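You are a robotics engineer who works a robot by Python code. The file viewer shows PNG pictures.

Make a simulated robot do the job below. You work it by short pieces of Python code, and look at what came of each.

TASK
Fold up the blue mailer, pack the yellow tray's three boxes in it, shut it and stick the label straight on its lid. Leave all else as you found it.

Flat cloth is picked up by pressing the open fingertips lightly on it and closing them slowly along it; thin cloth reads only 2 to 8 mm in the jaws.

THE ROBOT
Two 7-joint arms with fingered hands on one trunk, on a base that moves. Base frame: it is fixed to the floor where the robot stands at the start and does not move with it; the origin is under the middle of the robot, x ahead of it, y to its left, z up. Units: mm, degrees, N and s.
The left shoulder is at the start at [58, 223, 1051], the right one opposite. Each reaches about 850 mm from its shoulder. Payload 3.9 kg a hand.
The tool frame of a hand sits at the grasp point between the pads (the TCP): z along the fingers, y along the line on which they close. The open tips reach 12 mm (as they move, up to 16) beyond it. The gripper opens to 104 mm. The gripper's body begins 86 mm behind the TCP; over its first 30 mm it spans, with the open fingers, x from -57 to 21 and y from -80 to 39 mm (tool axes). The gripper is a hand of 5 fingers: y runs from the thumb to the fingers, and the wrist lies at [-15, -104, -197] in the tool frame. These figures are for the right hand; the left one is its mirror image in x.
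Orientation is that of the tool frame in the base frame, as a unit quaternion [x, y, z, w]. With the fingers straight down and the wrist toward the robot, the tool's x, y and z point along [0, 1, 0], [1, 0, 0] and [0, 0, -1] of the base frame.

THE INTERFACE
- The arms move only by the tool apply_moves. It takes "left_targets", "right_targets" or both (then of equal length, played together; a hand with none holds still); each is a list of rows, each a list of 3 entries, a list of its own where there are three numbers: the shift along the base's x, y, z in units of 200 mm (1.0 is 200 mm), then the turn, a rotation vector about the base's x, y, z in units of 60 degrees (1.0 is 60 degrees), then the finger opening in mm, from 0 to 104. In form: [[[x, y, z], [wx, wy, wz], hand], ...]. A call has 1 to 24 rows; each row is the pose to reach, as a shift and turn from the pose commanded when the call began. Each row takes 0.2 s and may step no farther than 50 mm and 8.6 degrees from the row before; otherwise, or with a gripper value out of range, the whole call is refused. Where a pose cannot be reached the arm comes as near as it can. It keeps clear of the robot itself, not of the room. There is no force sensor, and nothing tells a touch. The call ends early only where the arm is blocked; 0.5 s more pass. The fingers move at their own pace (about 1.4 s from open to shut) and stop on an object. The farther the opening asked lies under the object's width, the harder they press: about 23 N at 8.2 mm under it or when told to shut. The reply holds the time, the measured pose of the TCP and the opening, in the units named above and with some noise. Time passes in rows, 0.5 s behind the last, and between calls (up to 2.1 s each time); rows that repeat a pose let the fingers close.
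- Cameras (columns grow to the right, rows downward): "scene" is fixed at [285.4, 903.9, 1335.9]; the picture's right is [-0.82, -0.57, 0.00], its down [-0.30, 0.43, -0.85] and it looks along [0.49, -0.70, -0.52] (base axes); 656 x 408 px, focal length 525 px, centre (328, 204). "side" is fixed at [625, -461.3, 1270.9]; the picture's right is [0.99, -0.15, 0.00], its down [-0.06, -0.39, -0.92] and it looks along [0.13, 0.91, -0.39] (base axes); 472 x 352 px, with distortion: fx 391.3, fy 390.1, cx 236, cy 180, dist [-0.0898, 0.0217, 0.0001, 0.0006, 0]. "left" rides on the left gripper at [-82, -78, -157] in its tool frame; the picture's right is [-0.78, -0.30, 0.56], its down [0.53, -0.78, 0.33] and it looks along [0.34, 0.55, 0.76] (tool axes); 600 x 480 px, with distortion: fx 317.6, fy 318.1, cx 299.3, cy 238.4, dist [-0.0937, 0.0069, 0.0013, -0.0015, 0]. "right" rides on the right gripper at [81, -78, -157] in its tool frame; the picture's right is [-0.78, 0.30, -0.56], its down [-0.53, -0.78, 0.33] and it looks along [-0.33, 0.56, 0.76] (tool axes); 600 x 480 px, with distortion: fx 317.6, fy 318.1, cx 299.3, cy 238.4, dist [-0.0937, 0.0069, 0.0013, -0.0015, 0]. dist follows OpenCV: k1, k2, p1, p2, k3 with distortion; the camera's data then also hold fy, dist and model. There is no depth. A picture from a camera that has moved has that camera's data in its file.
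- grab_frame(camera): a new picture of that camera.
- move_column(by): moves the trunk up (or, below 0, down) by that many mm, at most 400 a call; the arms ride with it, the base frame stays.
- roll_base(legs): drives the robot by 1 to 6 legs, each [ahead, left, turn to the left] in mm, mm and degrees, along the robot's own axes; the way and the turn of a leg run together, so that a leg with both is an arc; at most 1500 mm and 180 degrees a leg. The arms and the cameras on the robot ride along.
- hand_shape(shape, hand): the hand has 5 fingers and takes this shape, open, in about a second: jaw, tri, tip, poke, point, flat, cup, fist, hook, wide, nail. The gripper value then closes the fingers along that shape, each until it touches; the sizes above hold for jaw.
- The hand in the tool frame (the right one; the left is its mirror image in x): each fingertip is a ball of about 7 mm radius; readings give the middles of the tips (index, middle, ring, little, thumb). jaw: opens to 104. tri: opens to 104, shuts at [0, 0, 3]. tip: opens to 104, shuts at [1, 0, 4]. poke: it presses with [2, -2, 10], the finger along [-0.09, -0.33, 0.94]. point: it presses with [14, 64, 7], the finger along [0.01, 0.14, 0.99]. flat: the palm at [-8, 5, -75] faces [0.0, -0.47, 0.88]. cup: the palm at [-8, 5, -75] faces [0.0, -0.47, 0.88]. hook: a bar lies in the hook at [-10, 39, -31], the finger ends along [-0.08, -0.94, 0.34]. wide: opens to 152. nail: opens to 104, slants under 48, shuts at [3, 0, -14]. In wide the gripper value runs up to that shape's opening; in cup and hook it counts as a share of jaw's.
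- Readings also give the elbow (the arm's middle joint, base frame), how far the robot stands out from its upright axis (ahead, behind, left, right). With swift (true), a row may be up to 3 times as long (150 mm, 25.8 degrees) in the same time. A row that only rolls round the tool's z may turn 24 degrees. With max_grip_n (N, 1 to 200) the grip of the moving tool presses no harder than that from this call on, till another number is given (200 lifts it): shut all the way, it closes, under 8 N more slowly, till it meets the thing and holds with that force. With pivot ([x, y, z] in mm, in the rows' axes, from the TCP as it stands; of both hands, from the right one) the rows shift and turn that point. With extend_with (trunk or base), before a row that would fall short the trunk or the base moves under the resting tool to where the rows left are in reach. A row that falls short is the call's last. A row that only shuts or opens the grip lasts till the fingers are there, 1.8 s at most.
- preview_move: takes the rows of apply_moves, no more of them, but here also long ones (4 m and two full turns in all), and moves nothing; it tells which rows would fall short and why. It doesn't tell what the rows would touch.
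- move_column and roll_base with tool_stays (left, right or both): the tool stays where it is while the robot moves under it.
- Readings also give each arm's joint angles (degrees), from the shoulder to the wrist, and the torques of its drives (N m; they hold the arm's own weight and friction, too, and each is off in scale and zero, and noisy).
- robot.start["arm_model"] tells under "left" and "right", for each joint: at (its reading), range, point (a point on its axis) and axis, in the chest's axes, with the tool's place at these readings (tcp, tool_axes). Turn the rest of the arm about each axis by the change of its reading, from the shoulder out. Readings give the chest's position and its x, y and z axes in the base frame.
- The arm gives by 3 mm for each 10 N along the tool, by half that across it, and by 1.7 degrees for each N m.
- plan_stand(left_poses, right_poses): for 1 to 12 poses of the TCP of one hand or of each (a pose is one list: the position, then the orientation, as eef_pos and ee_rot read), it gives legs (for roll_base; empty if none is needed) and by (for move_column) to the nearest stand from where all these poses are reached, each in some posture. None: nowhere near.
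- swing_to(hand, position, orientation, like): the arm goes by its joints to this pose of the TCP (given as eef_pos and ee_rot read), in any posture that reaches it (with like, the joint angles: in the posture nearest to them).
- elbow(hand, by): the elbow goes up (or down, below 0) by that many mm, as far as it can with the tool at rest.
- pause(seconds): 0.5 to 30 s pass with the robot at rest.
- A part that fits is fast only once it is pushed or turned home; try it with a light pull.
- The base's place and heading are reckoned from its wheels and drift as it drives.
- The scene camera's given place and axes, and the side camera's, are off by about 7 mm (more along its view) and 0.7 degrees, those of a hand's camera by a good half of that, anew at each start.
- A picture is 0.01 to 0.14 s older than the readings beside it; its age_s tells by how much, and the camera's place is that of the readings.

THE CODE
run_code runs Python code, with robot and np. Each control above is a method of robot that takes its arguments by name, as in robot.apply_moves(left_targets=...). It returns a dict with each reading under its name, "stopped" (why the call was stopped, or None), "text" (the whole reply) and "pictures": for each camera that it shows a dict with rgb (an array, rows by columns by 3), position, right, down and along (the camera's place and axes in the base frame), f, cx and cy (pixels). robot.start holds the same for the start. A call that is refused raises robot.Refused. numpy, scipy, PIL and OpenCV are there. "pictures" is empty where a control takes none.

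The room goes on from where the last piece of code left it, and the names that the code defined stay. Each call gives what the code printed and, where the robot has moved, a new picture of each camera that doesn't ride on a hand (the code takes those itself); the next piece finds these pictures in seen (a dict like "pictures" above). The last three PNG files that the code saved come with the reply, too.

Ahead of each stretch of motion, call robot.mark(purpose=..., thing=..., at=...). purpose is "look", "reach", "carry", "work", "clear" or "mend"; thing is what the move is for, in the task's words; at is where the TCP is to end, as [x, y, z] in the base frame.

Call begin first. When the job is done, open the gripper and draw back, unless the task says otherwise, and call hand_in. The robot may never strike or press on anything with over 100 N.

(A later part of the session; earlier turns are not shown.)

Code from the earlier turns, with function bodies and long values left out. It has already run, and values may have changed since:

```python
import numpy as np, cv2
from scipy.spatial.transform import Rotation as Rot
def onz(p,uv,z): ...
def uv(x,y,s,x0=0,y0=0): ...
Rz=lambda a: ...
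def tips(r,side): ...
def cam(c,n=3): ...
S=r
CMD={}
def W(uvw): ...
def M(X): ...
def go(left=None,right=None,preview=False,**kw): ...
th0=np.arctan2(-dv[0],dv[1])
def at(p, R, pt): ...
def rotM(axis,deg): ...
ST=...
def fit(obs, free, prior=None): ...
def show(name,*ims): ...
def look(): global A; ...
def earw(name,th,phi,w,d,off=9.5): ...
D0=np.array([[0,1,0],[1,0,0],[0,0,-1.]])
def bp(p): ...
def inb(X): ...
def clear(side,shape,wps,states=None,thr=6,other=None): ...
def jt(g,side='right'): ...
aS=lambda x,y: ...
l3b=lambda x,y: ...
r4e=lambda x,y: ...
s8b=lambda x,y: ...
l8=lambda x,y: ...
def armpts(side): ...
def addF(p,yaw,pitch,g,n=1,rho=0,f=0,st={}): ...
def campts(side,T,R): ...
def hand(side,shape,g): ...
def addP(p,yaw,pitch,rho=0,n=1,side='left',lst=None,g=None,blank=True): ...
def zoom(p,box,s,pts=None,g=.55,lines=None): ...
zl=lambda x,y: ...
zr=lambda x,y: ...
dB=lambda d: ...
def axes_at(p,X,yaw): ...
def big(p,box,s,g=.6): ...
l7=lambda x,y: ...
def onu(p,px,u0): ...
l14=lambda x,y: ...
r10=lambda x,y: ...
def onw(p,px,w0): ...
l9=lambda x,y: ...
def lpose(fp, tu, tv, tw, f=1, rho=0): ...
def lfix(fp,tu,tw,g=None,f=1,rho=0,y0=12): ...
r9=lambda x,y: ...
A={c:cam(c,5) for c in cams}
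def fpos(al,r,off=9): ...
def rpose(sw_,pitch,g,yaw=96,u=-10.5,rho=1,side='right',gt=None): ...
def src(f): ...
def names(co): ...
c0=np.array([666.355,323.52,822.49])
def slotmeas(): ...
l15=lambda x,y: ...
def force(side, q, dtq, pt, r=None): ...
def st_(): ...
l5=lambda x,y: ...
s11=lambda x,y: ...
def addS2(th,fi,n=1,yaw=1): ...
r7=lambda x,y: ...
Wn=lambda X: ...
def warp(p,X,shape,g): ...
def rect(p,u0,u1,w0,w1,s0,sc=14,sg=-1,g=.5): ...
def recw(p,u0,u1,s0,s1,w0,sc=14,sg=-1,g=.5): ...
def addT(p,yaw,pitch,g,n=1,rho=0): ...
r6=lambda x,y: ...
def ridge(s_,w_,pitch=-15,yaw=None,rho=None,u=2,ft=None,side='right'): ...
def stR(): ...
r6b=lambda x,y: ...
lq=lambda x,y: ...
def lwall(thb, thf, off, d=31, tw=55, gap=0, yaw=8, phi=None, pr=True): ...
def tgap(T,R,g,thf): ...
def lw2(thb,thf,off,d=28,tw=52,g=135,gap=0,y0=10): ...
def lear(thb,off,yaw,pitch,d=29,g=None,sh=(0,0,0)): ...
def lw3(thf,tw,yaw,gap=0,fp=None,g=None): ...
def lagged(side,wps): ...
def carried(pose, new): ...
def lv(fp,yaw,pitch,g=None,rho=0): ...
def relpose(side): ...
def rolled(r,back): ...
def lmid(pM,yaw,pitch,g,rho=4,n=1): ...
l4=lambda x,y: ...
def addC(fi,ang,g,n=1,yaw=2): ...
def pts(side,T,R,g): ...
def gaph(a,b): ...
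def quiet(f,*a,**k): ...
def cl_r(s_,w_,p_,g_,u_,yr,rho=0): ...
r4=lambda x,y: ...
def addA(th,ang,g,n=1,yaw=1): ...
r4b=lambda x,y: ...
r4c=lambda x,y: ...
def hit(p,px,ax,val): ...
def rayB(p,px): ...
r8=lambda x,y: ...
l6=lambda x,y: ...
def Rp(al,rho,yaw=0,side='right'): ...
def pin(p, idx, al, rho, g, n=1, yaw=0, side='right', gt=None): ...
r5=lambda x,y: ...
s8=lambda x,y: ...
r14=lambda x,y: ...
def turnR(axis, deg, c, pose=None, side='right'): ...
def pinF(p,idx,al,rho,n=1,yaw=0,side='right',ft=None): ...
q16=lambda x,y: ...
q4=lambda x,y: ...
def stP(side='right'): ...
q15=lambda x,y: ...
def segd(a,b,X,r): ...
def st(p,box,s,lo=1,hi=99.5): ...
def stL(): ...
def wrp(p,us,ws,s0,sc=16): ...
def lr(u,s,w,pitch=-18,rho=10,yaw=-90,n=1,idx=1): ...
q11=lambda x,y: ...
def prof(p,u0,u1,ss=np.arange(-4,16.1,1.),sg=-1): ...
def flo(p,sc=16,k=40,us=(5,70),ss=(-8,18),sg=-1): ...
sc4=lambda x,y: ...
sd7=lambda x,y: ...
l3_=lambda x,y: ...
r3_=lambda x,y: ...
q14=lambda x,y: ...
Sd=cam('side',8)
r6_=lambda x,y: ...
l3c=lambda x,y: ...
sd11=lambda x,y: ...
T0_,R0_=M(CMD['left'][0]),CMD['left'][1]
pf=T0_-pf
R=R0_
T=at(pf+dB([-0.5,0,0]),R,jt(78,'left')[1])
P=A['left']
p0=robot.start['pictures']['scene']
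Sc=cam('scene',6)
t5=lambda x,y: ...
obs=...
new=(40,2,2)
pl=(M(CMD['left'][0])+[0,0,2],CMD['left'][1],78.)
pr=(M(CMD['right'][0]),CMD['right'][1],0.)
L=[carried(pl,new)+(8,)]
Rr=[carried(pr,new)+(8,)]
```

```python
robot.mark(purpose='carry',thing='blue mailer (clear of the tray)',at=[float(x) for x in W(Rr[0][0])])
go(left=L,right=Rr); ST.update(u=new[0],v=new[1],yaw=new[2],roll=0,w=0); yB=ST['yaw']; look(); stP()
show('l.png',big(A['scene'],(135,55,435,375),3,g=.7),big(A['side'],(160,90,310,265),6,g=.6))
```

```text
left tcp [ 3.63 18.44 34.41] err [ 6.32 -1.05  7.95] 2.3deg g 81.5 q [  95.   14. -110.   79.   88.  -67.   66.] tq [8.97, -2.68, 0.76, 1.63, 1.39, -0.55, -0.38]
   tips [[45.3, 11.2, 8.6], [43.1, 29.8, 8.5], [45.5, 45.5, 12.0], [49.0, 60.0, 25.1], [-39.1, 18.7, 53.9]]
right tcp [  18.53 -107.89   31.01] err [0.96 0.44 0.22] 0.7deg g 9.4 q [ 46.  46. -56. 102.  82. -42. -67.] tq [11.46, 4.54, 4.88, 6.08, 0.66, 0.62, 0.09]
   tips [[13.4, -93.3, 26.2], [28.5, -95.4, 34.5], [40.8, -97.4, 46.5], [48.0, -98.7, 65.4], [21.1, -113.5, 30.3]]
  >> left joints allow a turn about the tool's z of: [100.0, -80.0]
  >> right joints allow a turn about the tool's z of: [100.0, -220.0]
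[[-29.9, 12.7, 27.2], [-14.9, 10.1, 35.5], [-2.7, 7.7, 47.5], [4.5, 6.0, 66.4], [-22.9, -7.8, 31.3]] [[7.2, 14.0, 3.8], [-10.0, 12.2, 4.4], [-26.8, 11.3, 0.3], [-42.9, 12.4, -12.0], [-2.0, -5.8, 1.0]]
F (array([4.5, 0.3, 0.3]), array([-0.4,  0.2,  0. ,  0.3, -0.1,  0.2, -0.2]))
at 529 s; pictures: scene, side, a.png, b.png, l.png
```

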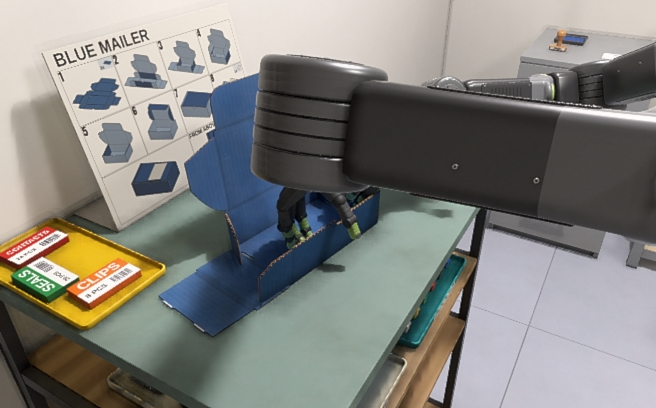

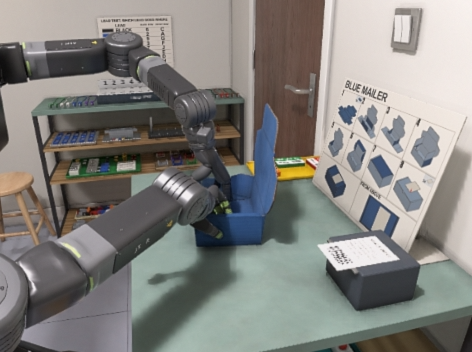

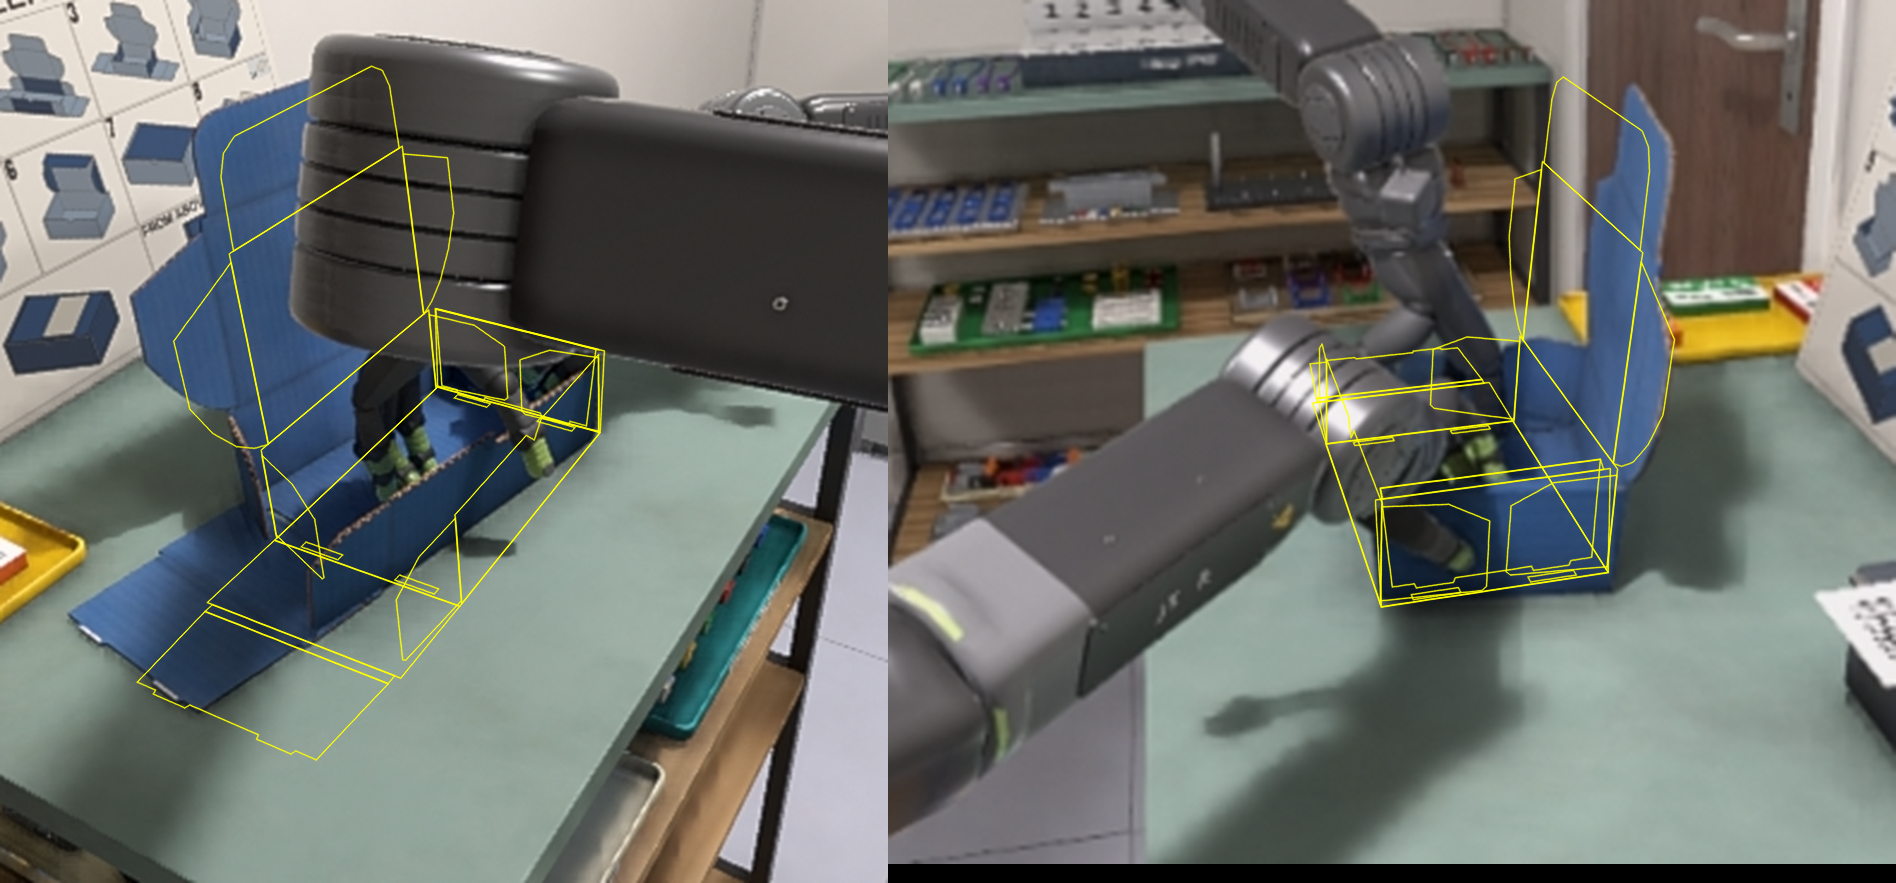

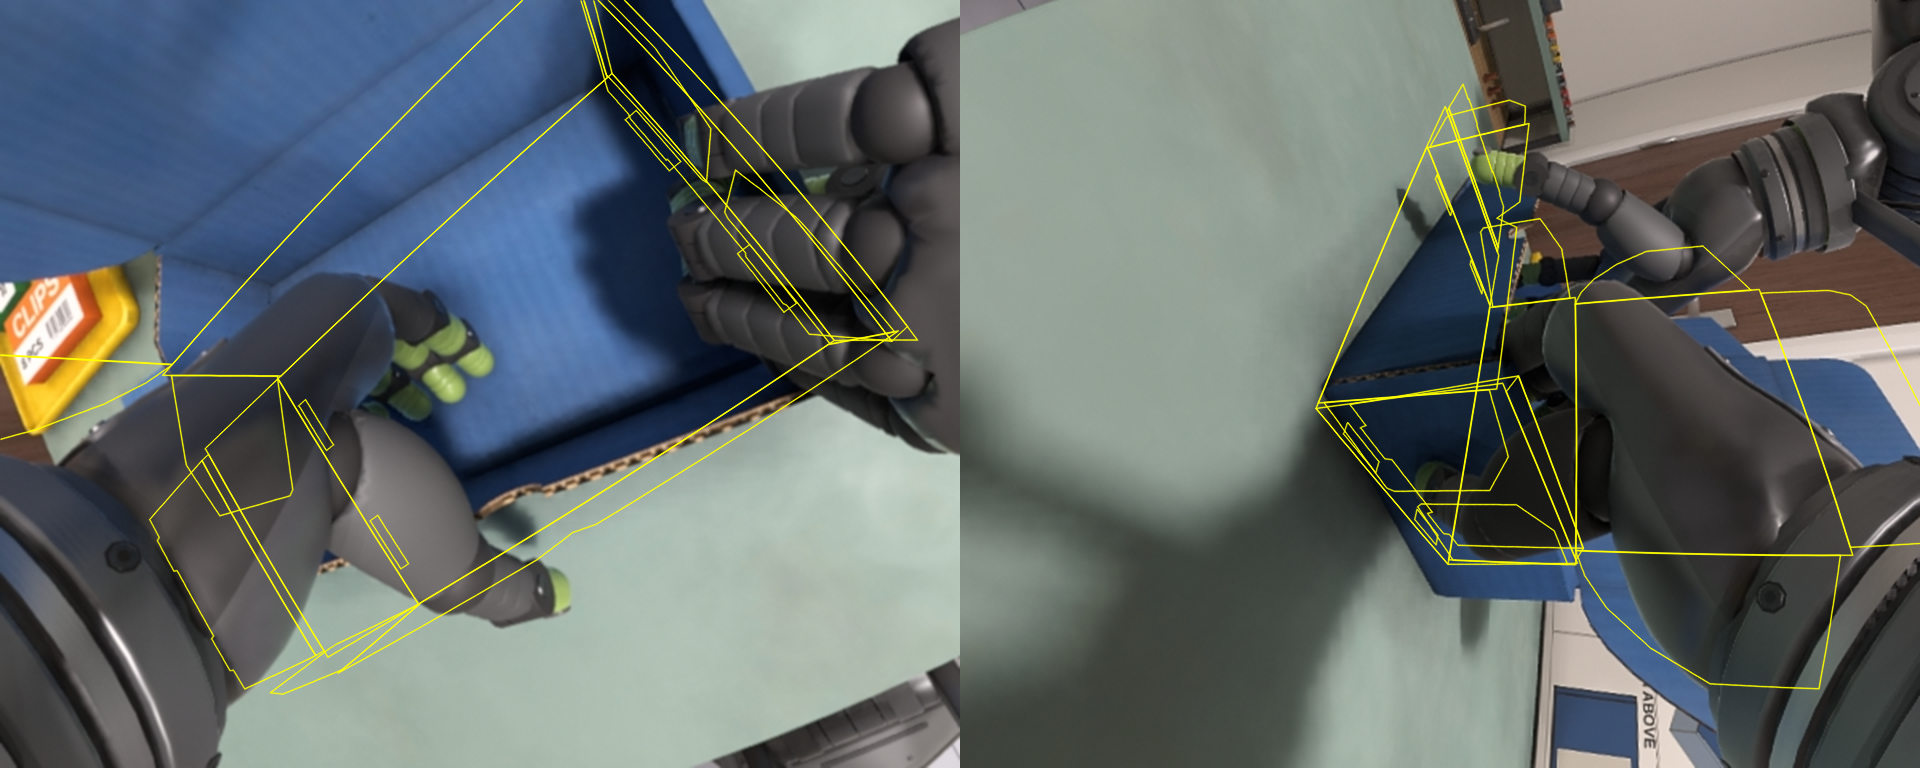

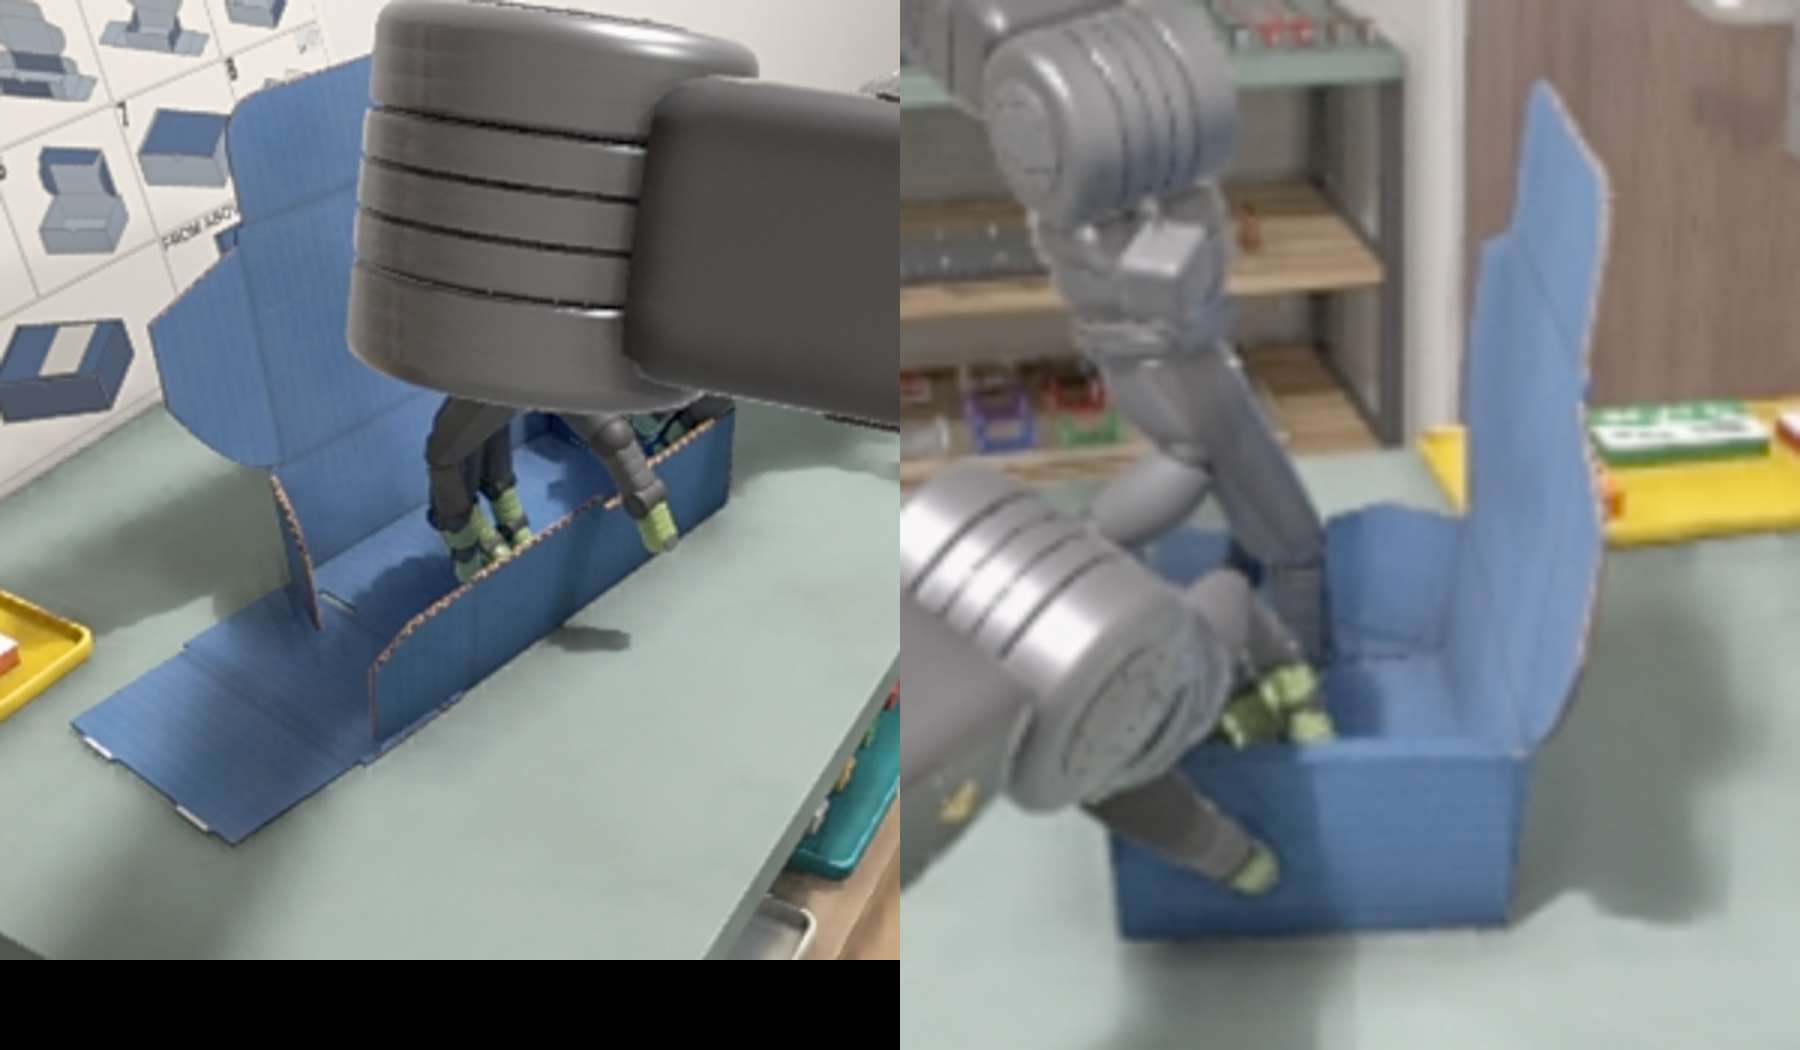

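```python
ST.update(u=60,v=-4,yaw=-5,front=91); yB=ST['yaw']
L=[(M(CMD['left'][0])+[3,0,25],None,78.,2),(M(CMD['left'][0])+[3,10,70],None,70.,2)];SS=[{},{}]
addT([0,85,105],-45,-12,55,5,rho=3); addT([12,112,98],-92,0,44,6,rho=5)
XR,rR=armpts('right')
clear('left','jaw',L,None,thr=12,other=(XR,rR))
robot.mark(purpose='reach',thing='blue mailer left rear ear (to stand the back wall up)',at=[float(x) for x in W(L[-1][0])])
go(left=L); look(); stP()
show('l.png',big(A['scene'],(135,55,435,375),3,g=.7),big(A['side'],(160,90,310,265),6,g=.6))
```

```text
[[19.5, 57.8, 94.1], [31.5, 69.9, 94.5], [44.3, 80.2, 99.1], [-25.1, 109.7, 110.0]]
[[5.3, 83.2, 93.9], [22.3, 82.6, 95.0], [38.3, 81.1, 100.4], [13.3, 142.0, 95.4]]
0 wp 0 {'base': (-2.8, 'm2'), 'table': (-0.8, 'm2')}
1 wp 0 {'base': (9.7, 'm2'), 'table': (11.7, 'm2')}
2 wp 1 {}
3 wp 1 {}
4 wp 2 {}
5 wp 2 {}
6 wp 2 {}
7 wp 2 {}
8 wp 2 {}
9 wp 2 {}
10 wp 2 {'lid': (7.3, 'l1')}
11 wp 3 {'lid': (7.3, 'l1')}
12 wp 3 {'lid': (8.0, 'l1')}
13 wp 3 {'lid': (9.6, 'l1')}
14 wp 3 {}
15 wp 3 {}
16 wp 3 {}
left tcp [ 81.53 106.73  98.41] err [-0.19  0.2   0.41] 0.2deg g 44.3 q [ 84.  29. -85.  64. 116. -68. -71.] tq [20.23, -0.31, 7.15, 0.57, 0.81, 0.47, -0.18]
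   tips [[72.4, 79.1, 94.0], [90.0, 77.2, 95.2], [105.4, 73.4, 101.0], [119.3, 69.8, 113.8], [85.9, 135.7, 95.3]]
right tcp [  16.41 -106.81   30.41] err [-1.15  1.53 -0.38] 0.2deg g 9.4 q [ 46.  46. -56. 102.  82. -42. -68.] tq [12.61, 4.41, 5.9, 4.68, 0.41, 0.96, 0.06]
   tips [[12.6, -93.0, 26.5], [26.3, -94.2, 33.9], [38.9, -95.4, 46.9], [45.8, -97.5, 64.9], [20.3, -113.5, 29.8]]
  >> left joints allow a turn about the tool's z of: [50.0, -230.0]
[[-39.4, 14.2, 27.5], [-25.7, 14.2, 34.9], [-13.1, 14.1, 47.9], [-6.0, 12.7, 65.9], [-30.0, -5.6, 30.8]] [[5.5, 13.3, 3.7], [-10.0, 12.2, 4.4], [-27.6, 12.1, -0.2], [-42.9, 12.4, -12.0], [-3.1, -7.0, 1.3]]
F (array([ 0.4, -0.3,  0.9]), array([-0.2,  0. ,  0.2, -0.1,  0.1,  0. , -0.2]))
at 533 s; pictures: scene, side, a.png, b.png, l.png
```

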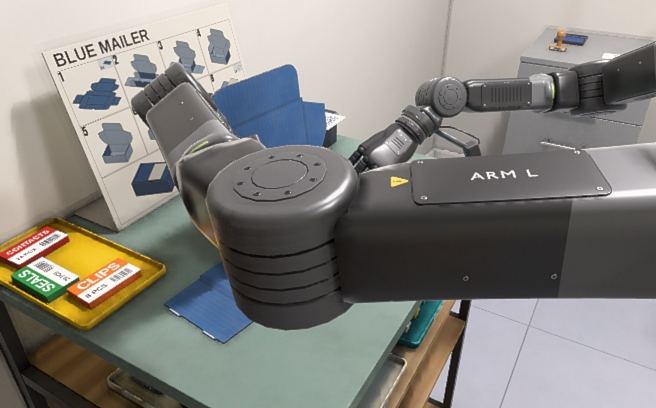

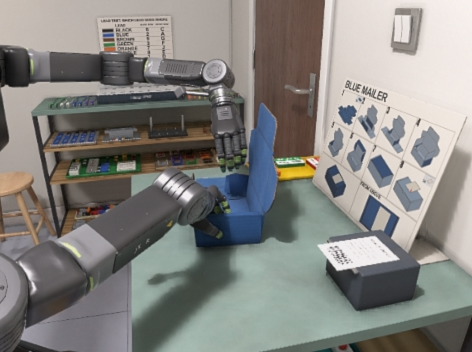

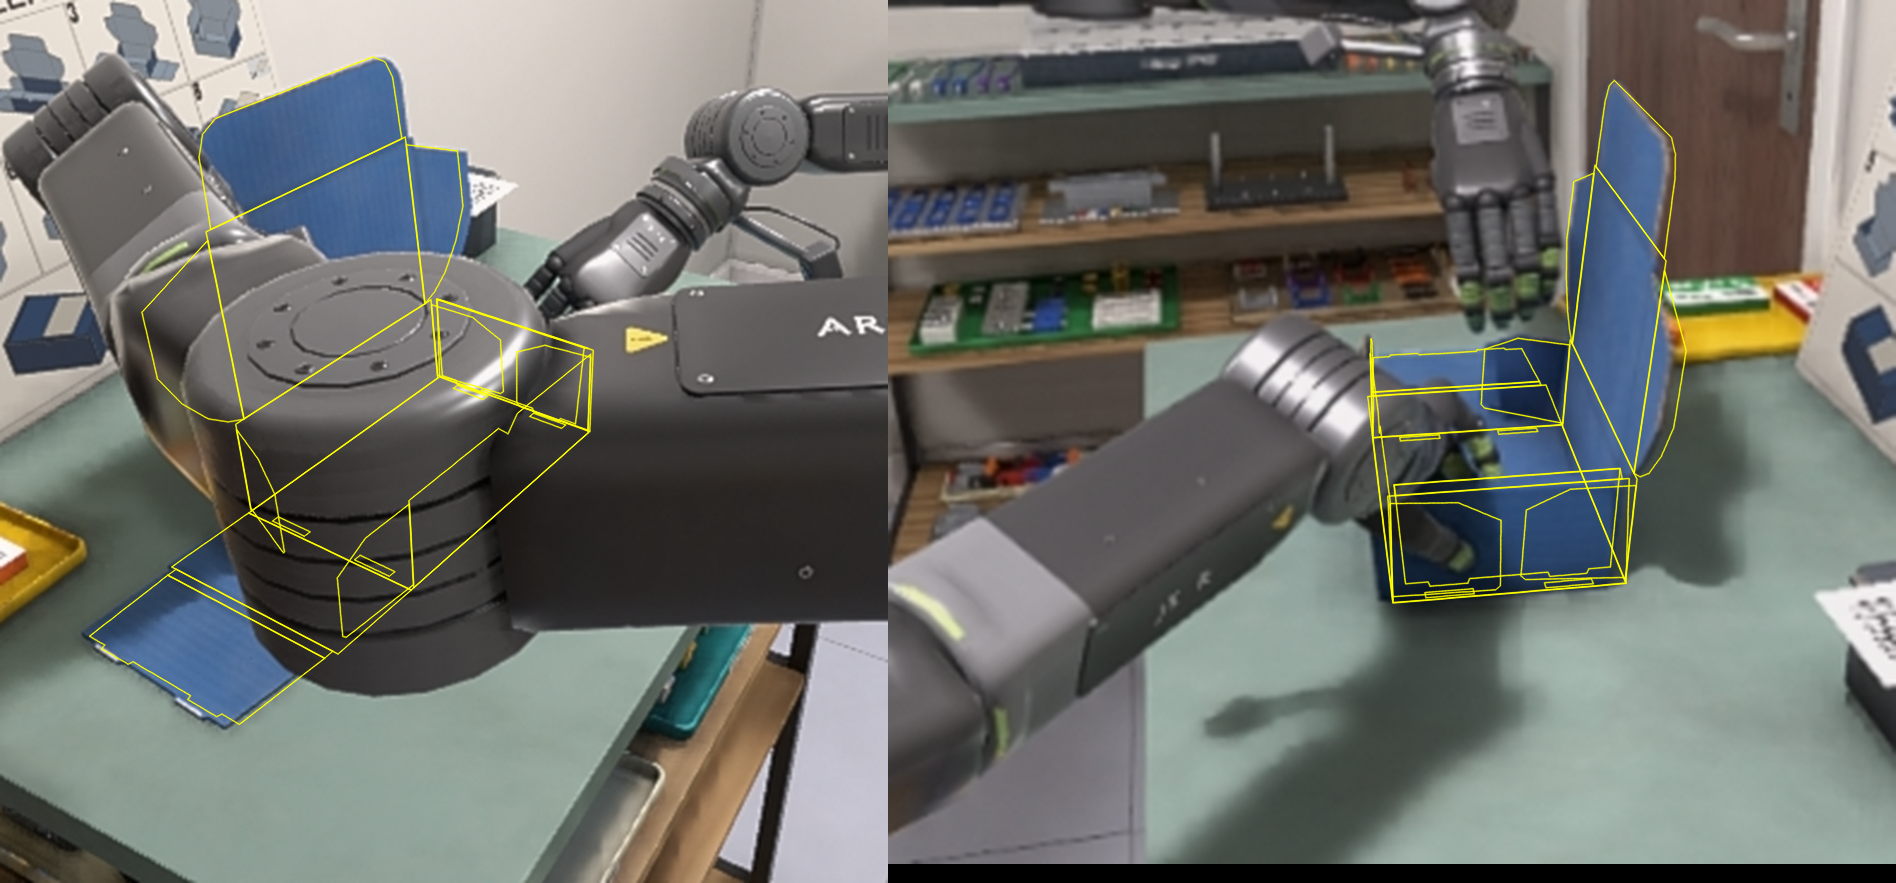

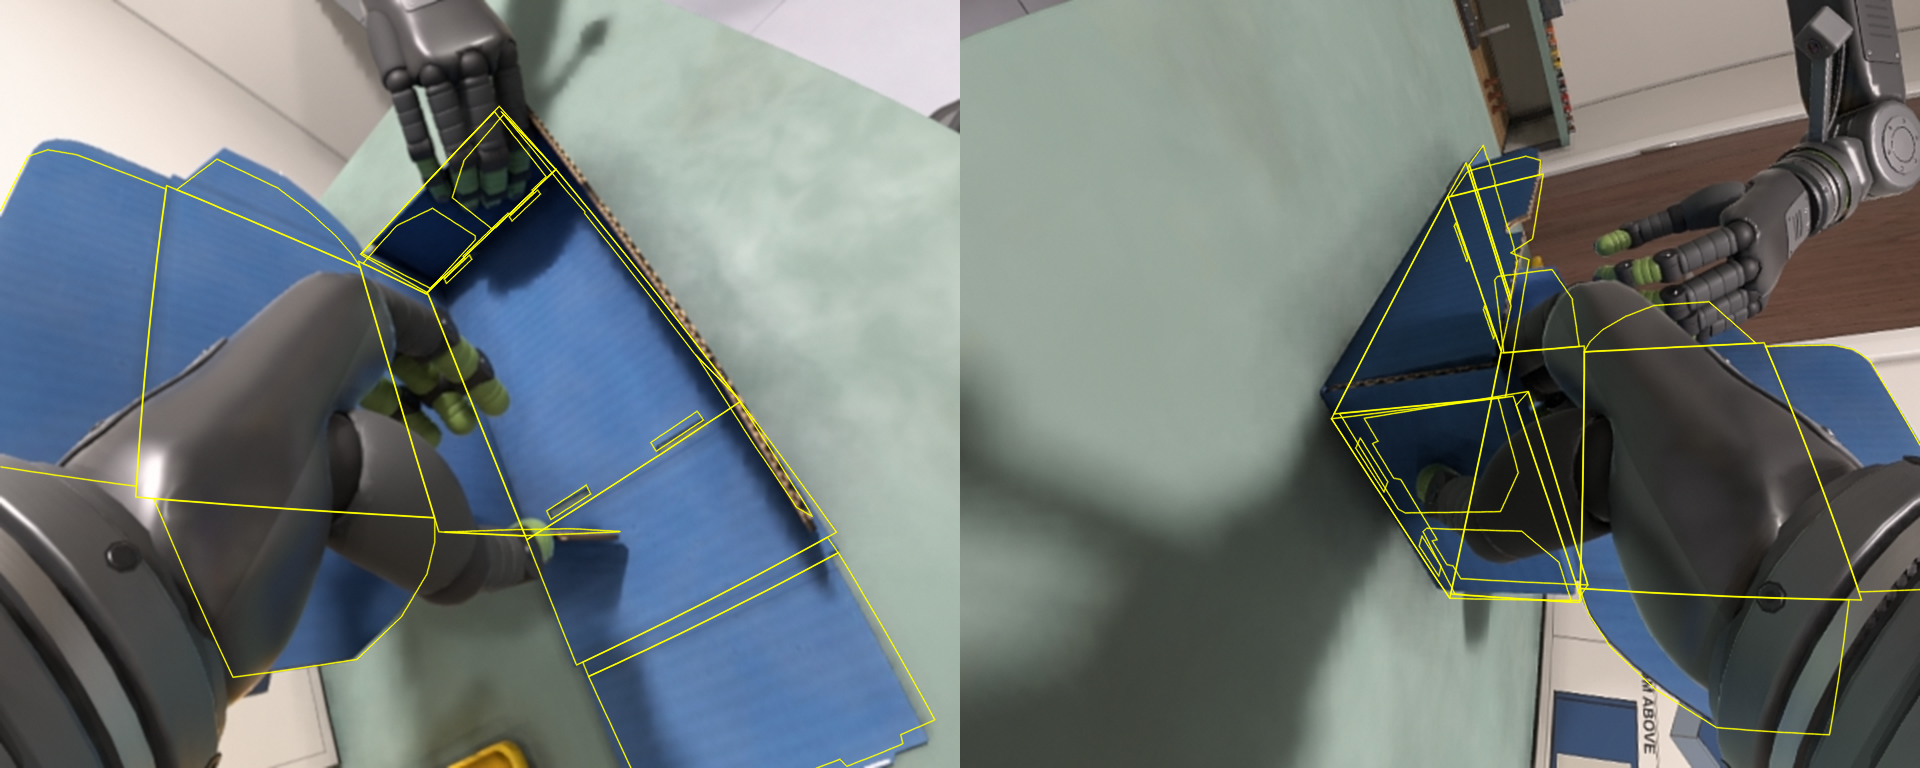

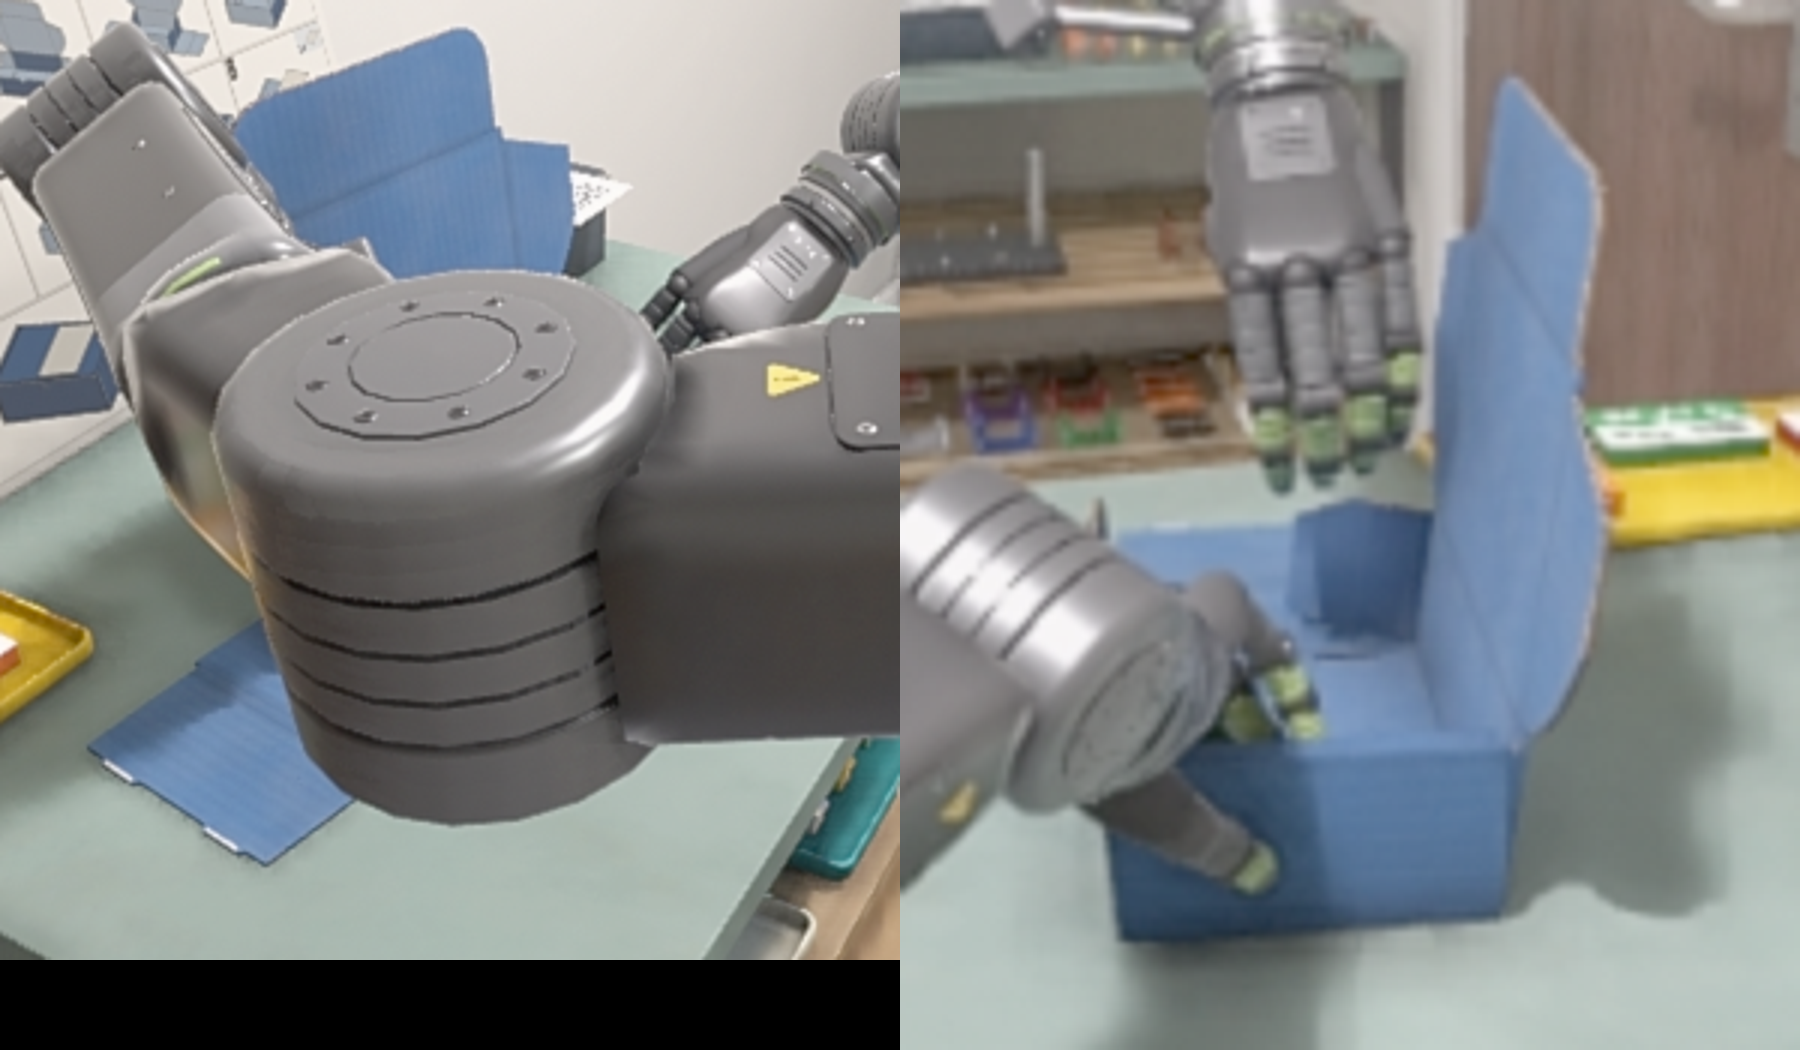

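```python
P=cam('left',8); Rc=cam('right',6)
show('a.png',big(P,(220,50,600,480),3,g=.5),big(Rc,(210,80,400,390),4,g=.35))
show('b.png',st(P,(215,60,360,200),9))
```

```text
at 533 s; pictures: a.png, b.png
```

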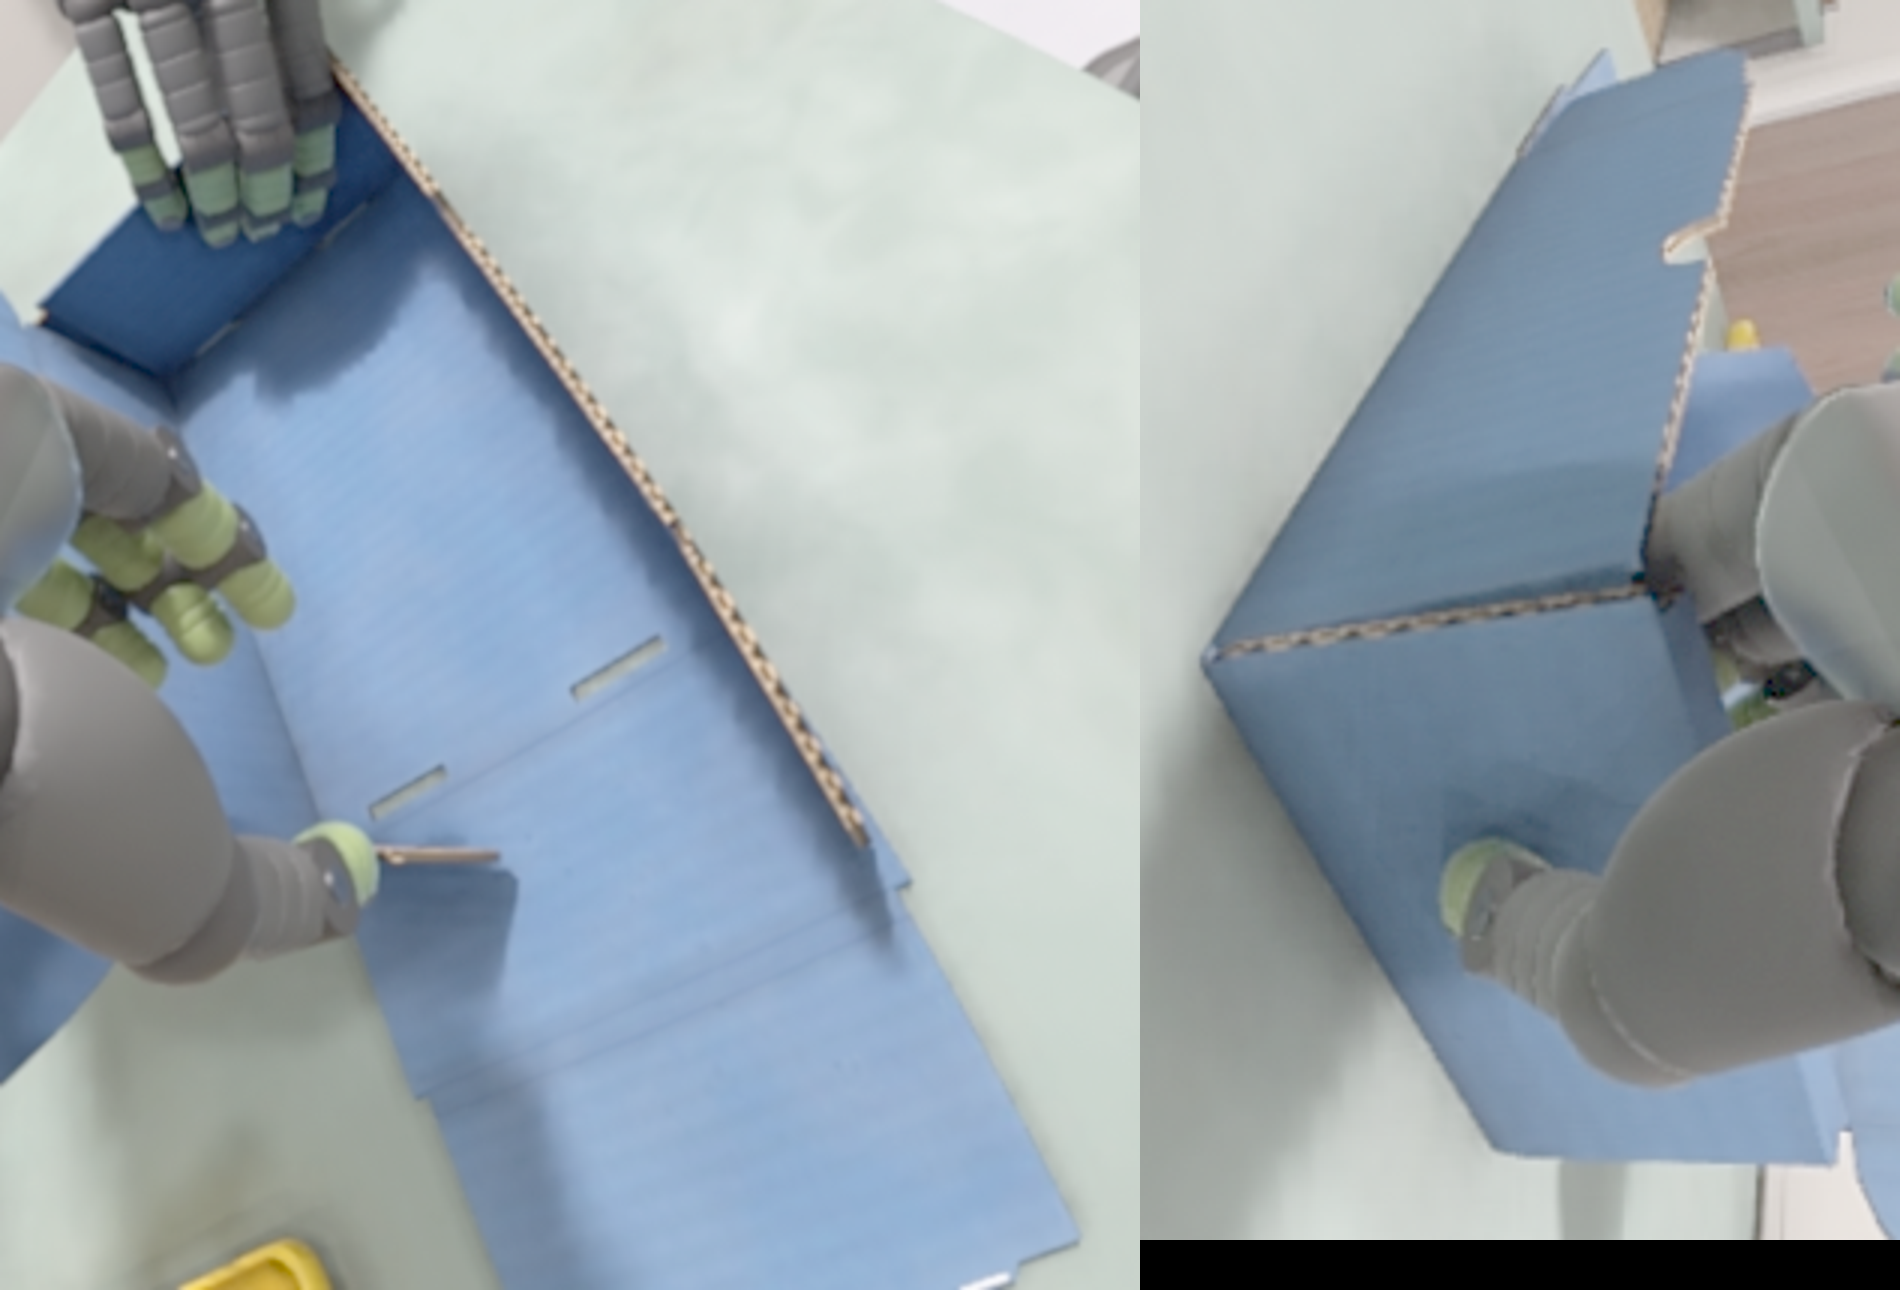

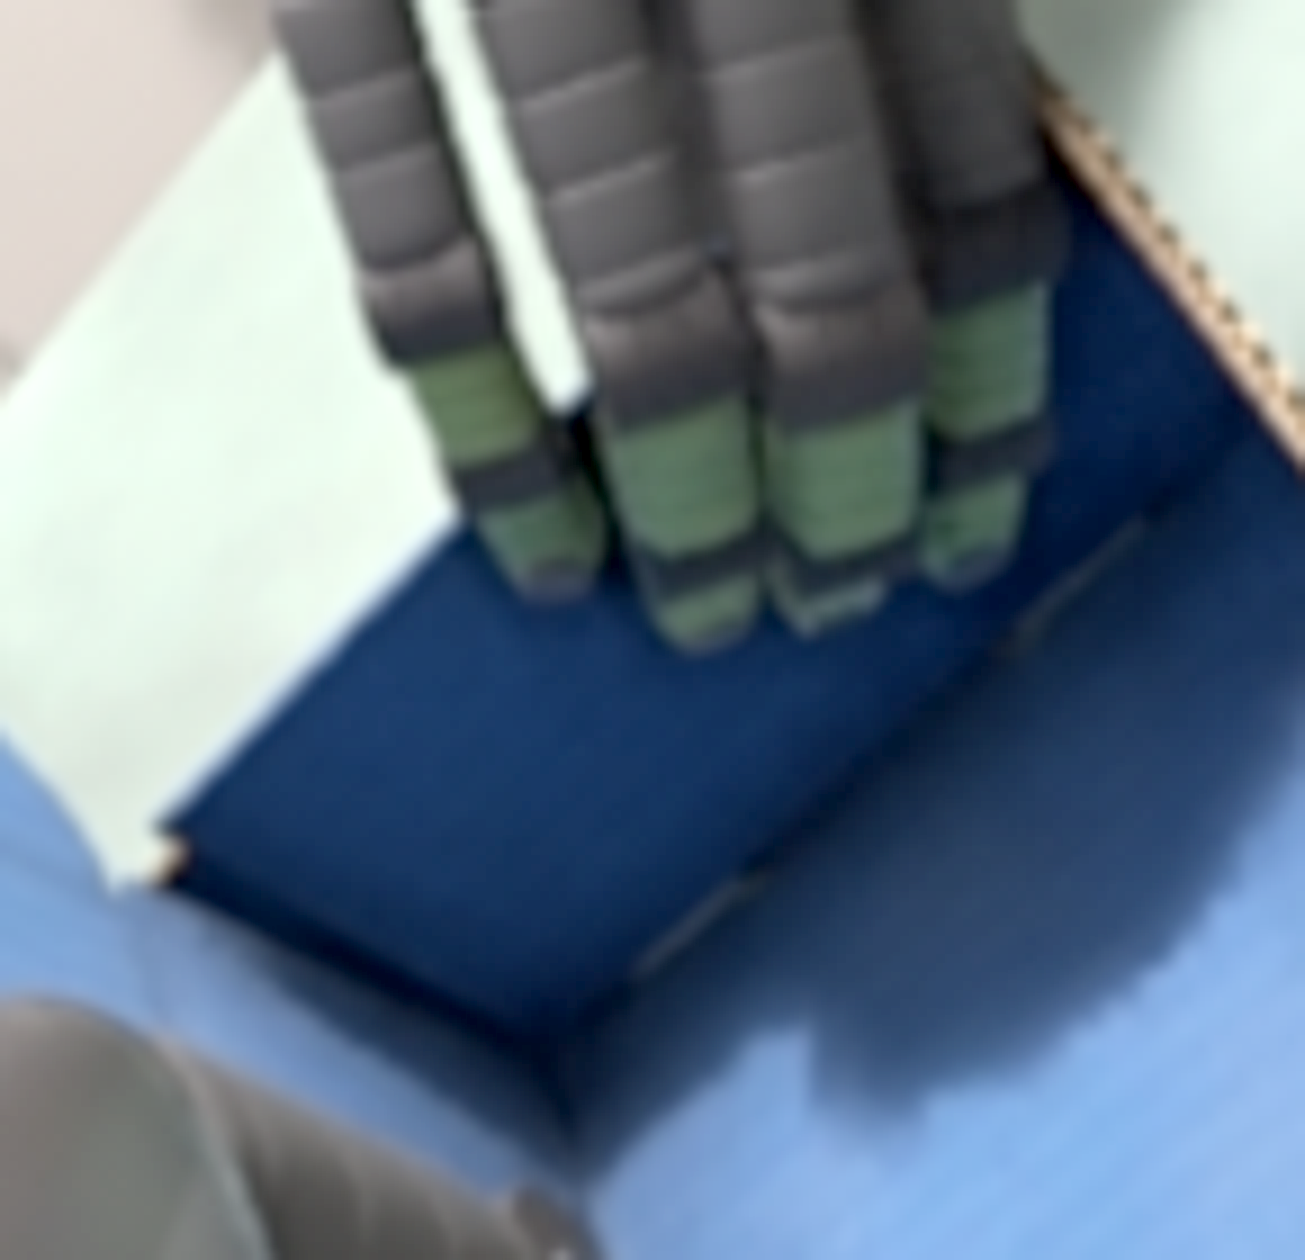

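```python
pa=lambda x,y:np.array(uv(x,y,3,220,50)); ra=lambda x,y:np.array(uv(x-1140,y,4,210,80)); sc3=lambda x,y:np.array(uv(x,y,3,135,55)); sd6=lambda x,y:np.array(uv(x-900,y,6,160,90))
Sc=A['scene']; Sd=A['side']
obs=[(Sc,sc3(88,748),'inL',(60,248)),(Sc,sc3(266,865),'inL',(-60,248)),(Sc,sc3(569,146),'dustR',(236,-155.3)),(Sd,sd6(1120,940),'outR',(-68,-107,-2)),(Sd,sd6(1500,917),'outR',(68,-107,-2)),(Sd,sd6(1510,77),'tuck',(326,73)),(Sd,sd6(1362,500),'earLB',(129.5,142.5)),
(P,pa(570,688),'base',(-21.2,98.8)),(P,pa(667,647),'base',(-48.8,103.3)),(P,pa(369,806),'base',(48.8,98.8)),(P,pa(448,776),'base',(21.2,103.3)),(P,pa(912,883),'outL',(-68,176)),(P,pa(417,1100),'outL',(68,176)),(P,pa(1081,1241),'inL',(-60,248)),(P,pa(498,856),'earLB',(71,166.7,-1)),(P,pa(868,845),'earLF',(-116.5,166.7,-1)),(P,pa(437,197),'front',(-134,-11,-1)),
(Rc,ra(1203,660),'outR',(-68,-107,-2)),(Rc,ra(1493,1148),'outR',(68,-107,-2)),(Rc,ra(1706,262),'front',(-134,-11,-2)),(Rc,ra(1720,220),'front',(-134,11,-2)),(Rc,ra(1605,48),'inL',(-60,248)),(Rc,ra(1790,350),'earLB',(116.5,166.7)),(Rc,ra(1652,590),'outR',(-68,-176,-2))]
fit(obs,['u','v','yaw','front','back','outR','earLF','earLB']); yB=ST['yaw']; stP()
for k,p in dict(c0a=(510,752),c0b=(690,652),s1a=(560,1043),s1b=(800,937),s2a=(560,1072),s2b=(800,962),e1=(1081,1241),e2=(1015,1268),tab=(1003,1285),o1=(912,883),o2=(417,1100)).items(): print(k,hit(P,pa(*p),2,0).round(1))
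print([inb(earw('earLB',ST['back'],ST['earLB'],d,40,0))[0].round(1) for d in (0,30,45,60)]); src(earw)
```

```text
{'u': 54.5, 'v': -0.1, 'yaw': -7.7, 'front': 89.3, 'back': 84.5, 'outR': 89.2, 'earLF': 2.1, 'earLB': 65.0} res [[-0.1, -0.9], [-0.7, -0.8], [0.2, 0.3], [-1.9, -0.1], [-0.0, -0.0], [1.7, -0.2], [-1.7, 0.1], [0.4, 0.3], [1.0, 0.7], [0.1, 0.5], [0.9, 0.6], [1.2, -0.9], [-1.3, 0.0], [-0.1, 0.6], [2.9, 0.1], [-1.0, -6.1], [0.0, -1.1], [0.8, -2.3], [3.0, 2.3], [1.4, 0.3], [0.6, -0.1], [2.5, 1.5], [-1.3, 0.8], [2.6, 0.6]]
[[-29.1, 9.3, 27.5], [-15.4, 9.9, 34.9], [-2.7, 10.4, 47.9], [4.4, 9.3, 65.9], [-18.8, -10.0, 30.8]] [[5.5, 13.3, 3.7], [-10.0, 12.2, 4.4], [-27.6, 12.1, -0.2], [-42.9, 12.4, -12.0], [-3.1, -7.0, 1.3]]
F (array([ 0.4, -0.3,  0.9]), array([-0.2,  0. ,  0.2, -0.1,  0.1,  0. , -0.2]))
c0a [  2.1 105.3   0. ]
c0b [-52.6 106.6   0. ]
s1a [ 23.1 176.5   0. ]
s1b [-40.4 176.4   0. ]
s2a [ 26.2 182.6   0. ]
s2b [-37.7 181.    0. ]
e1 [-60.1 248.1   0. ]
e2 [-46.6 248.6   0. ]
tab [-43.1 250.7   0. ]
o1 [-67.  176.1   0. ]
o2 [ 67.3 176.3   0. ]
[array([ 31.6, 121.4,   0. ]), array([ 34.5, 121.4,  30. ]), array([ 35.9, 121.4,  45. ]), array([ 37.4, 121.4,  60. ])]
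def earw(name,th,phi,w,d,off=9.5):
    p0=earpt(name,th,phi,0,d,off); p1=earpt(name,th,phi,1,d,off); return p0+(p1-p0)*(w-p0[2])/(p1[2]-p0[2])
at 533 s; pictures: none, as the robot has not moved
```

```python
def lp(p,yaw,pitch,rho,g,n=1):
    # left TCP at box point p; rho leans the hand toward the front
    R=Rz(th0)@Rz(np.radians(yB))@rotM([0,1,0],-rho)@Rot.from_euler('ZY',[yaw,-pitch],degrees=True).as_matrix()@D0
    T=bp(p); print(g,inb(T+jt(g,'left')@(Rz(th0).T@R).T).round(1).tolist()); return T,R,float(g),n
pe=inb(earw('earLB',84.5,66,44,47,0))[0]; print(pe)
L=[lp(pe+[-3,0,25],-108,0,12,36,3),lp(pe,-110,0,14,26,2)]
clear('left','jaw',L+[lp(pe,-110,0,14,4,1)],None,thr=9)
```

```text
[ 29.1  123.62  44.  ]
36 [[13.7, 101.7, 62.6], [29.6, 96.4, 65.7], [43.7, 90.4, 72.7], [54.6, 85.5, 89.8], [34.5, 148.3, 68.1]]
26 [[17.9, 106.9, 37.3], [33.5, 101.1, 41.0], [47.0, 94.6, 48.5], [57.1, 88.7, 65.1], [36.7, 143.4, 43.1]]
4 [[21.6, 117.2, 38.0], [37.1, 111.4, 41.9], [50.4, 105.0, 49.3], [60.5, 98.1, 64.5], [33.1, 133.0, 42.0]]
0 wp 0 {}
1 wp 0 {}
2 wp 0 {}
3 wp 1 {}
4 wp 1 {}
5 wp 2 {'back': (6.6, 'l2'), 'earLB': (-0.1, 't2'), 'lid': (7.2, 'l2'), 'dustL': (7.2, 'l2')}
at 533 s; pictures: none, as the robot has not moved
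```

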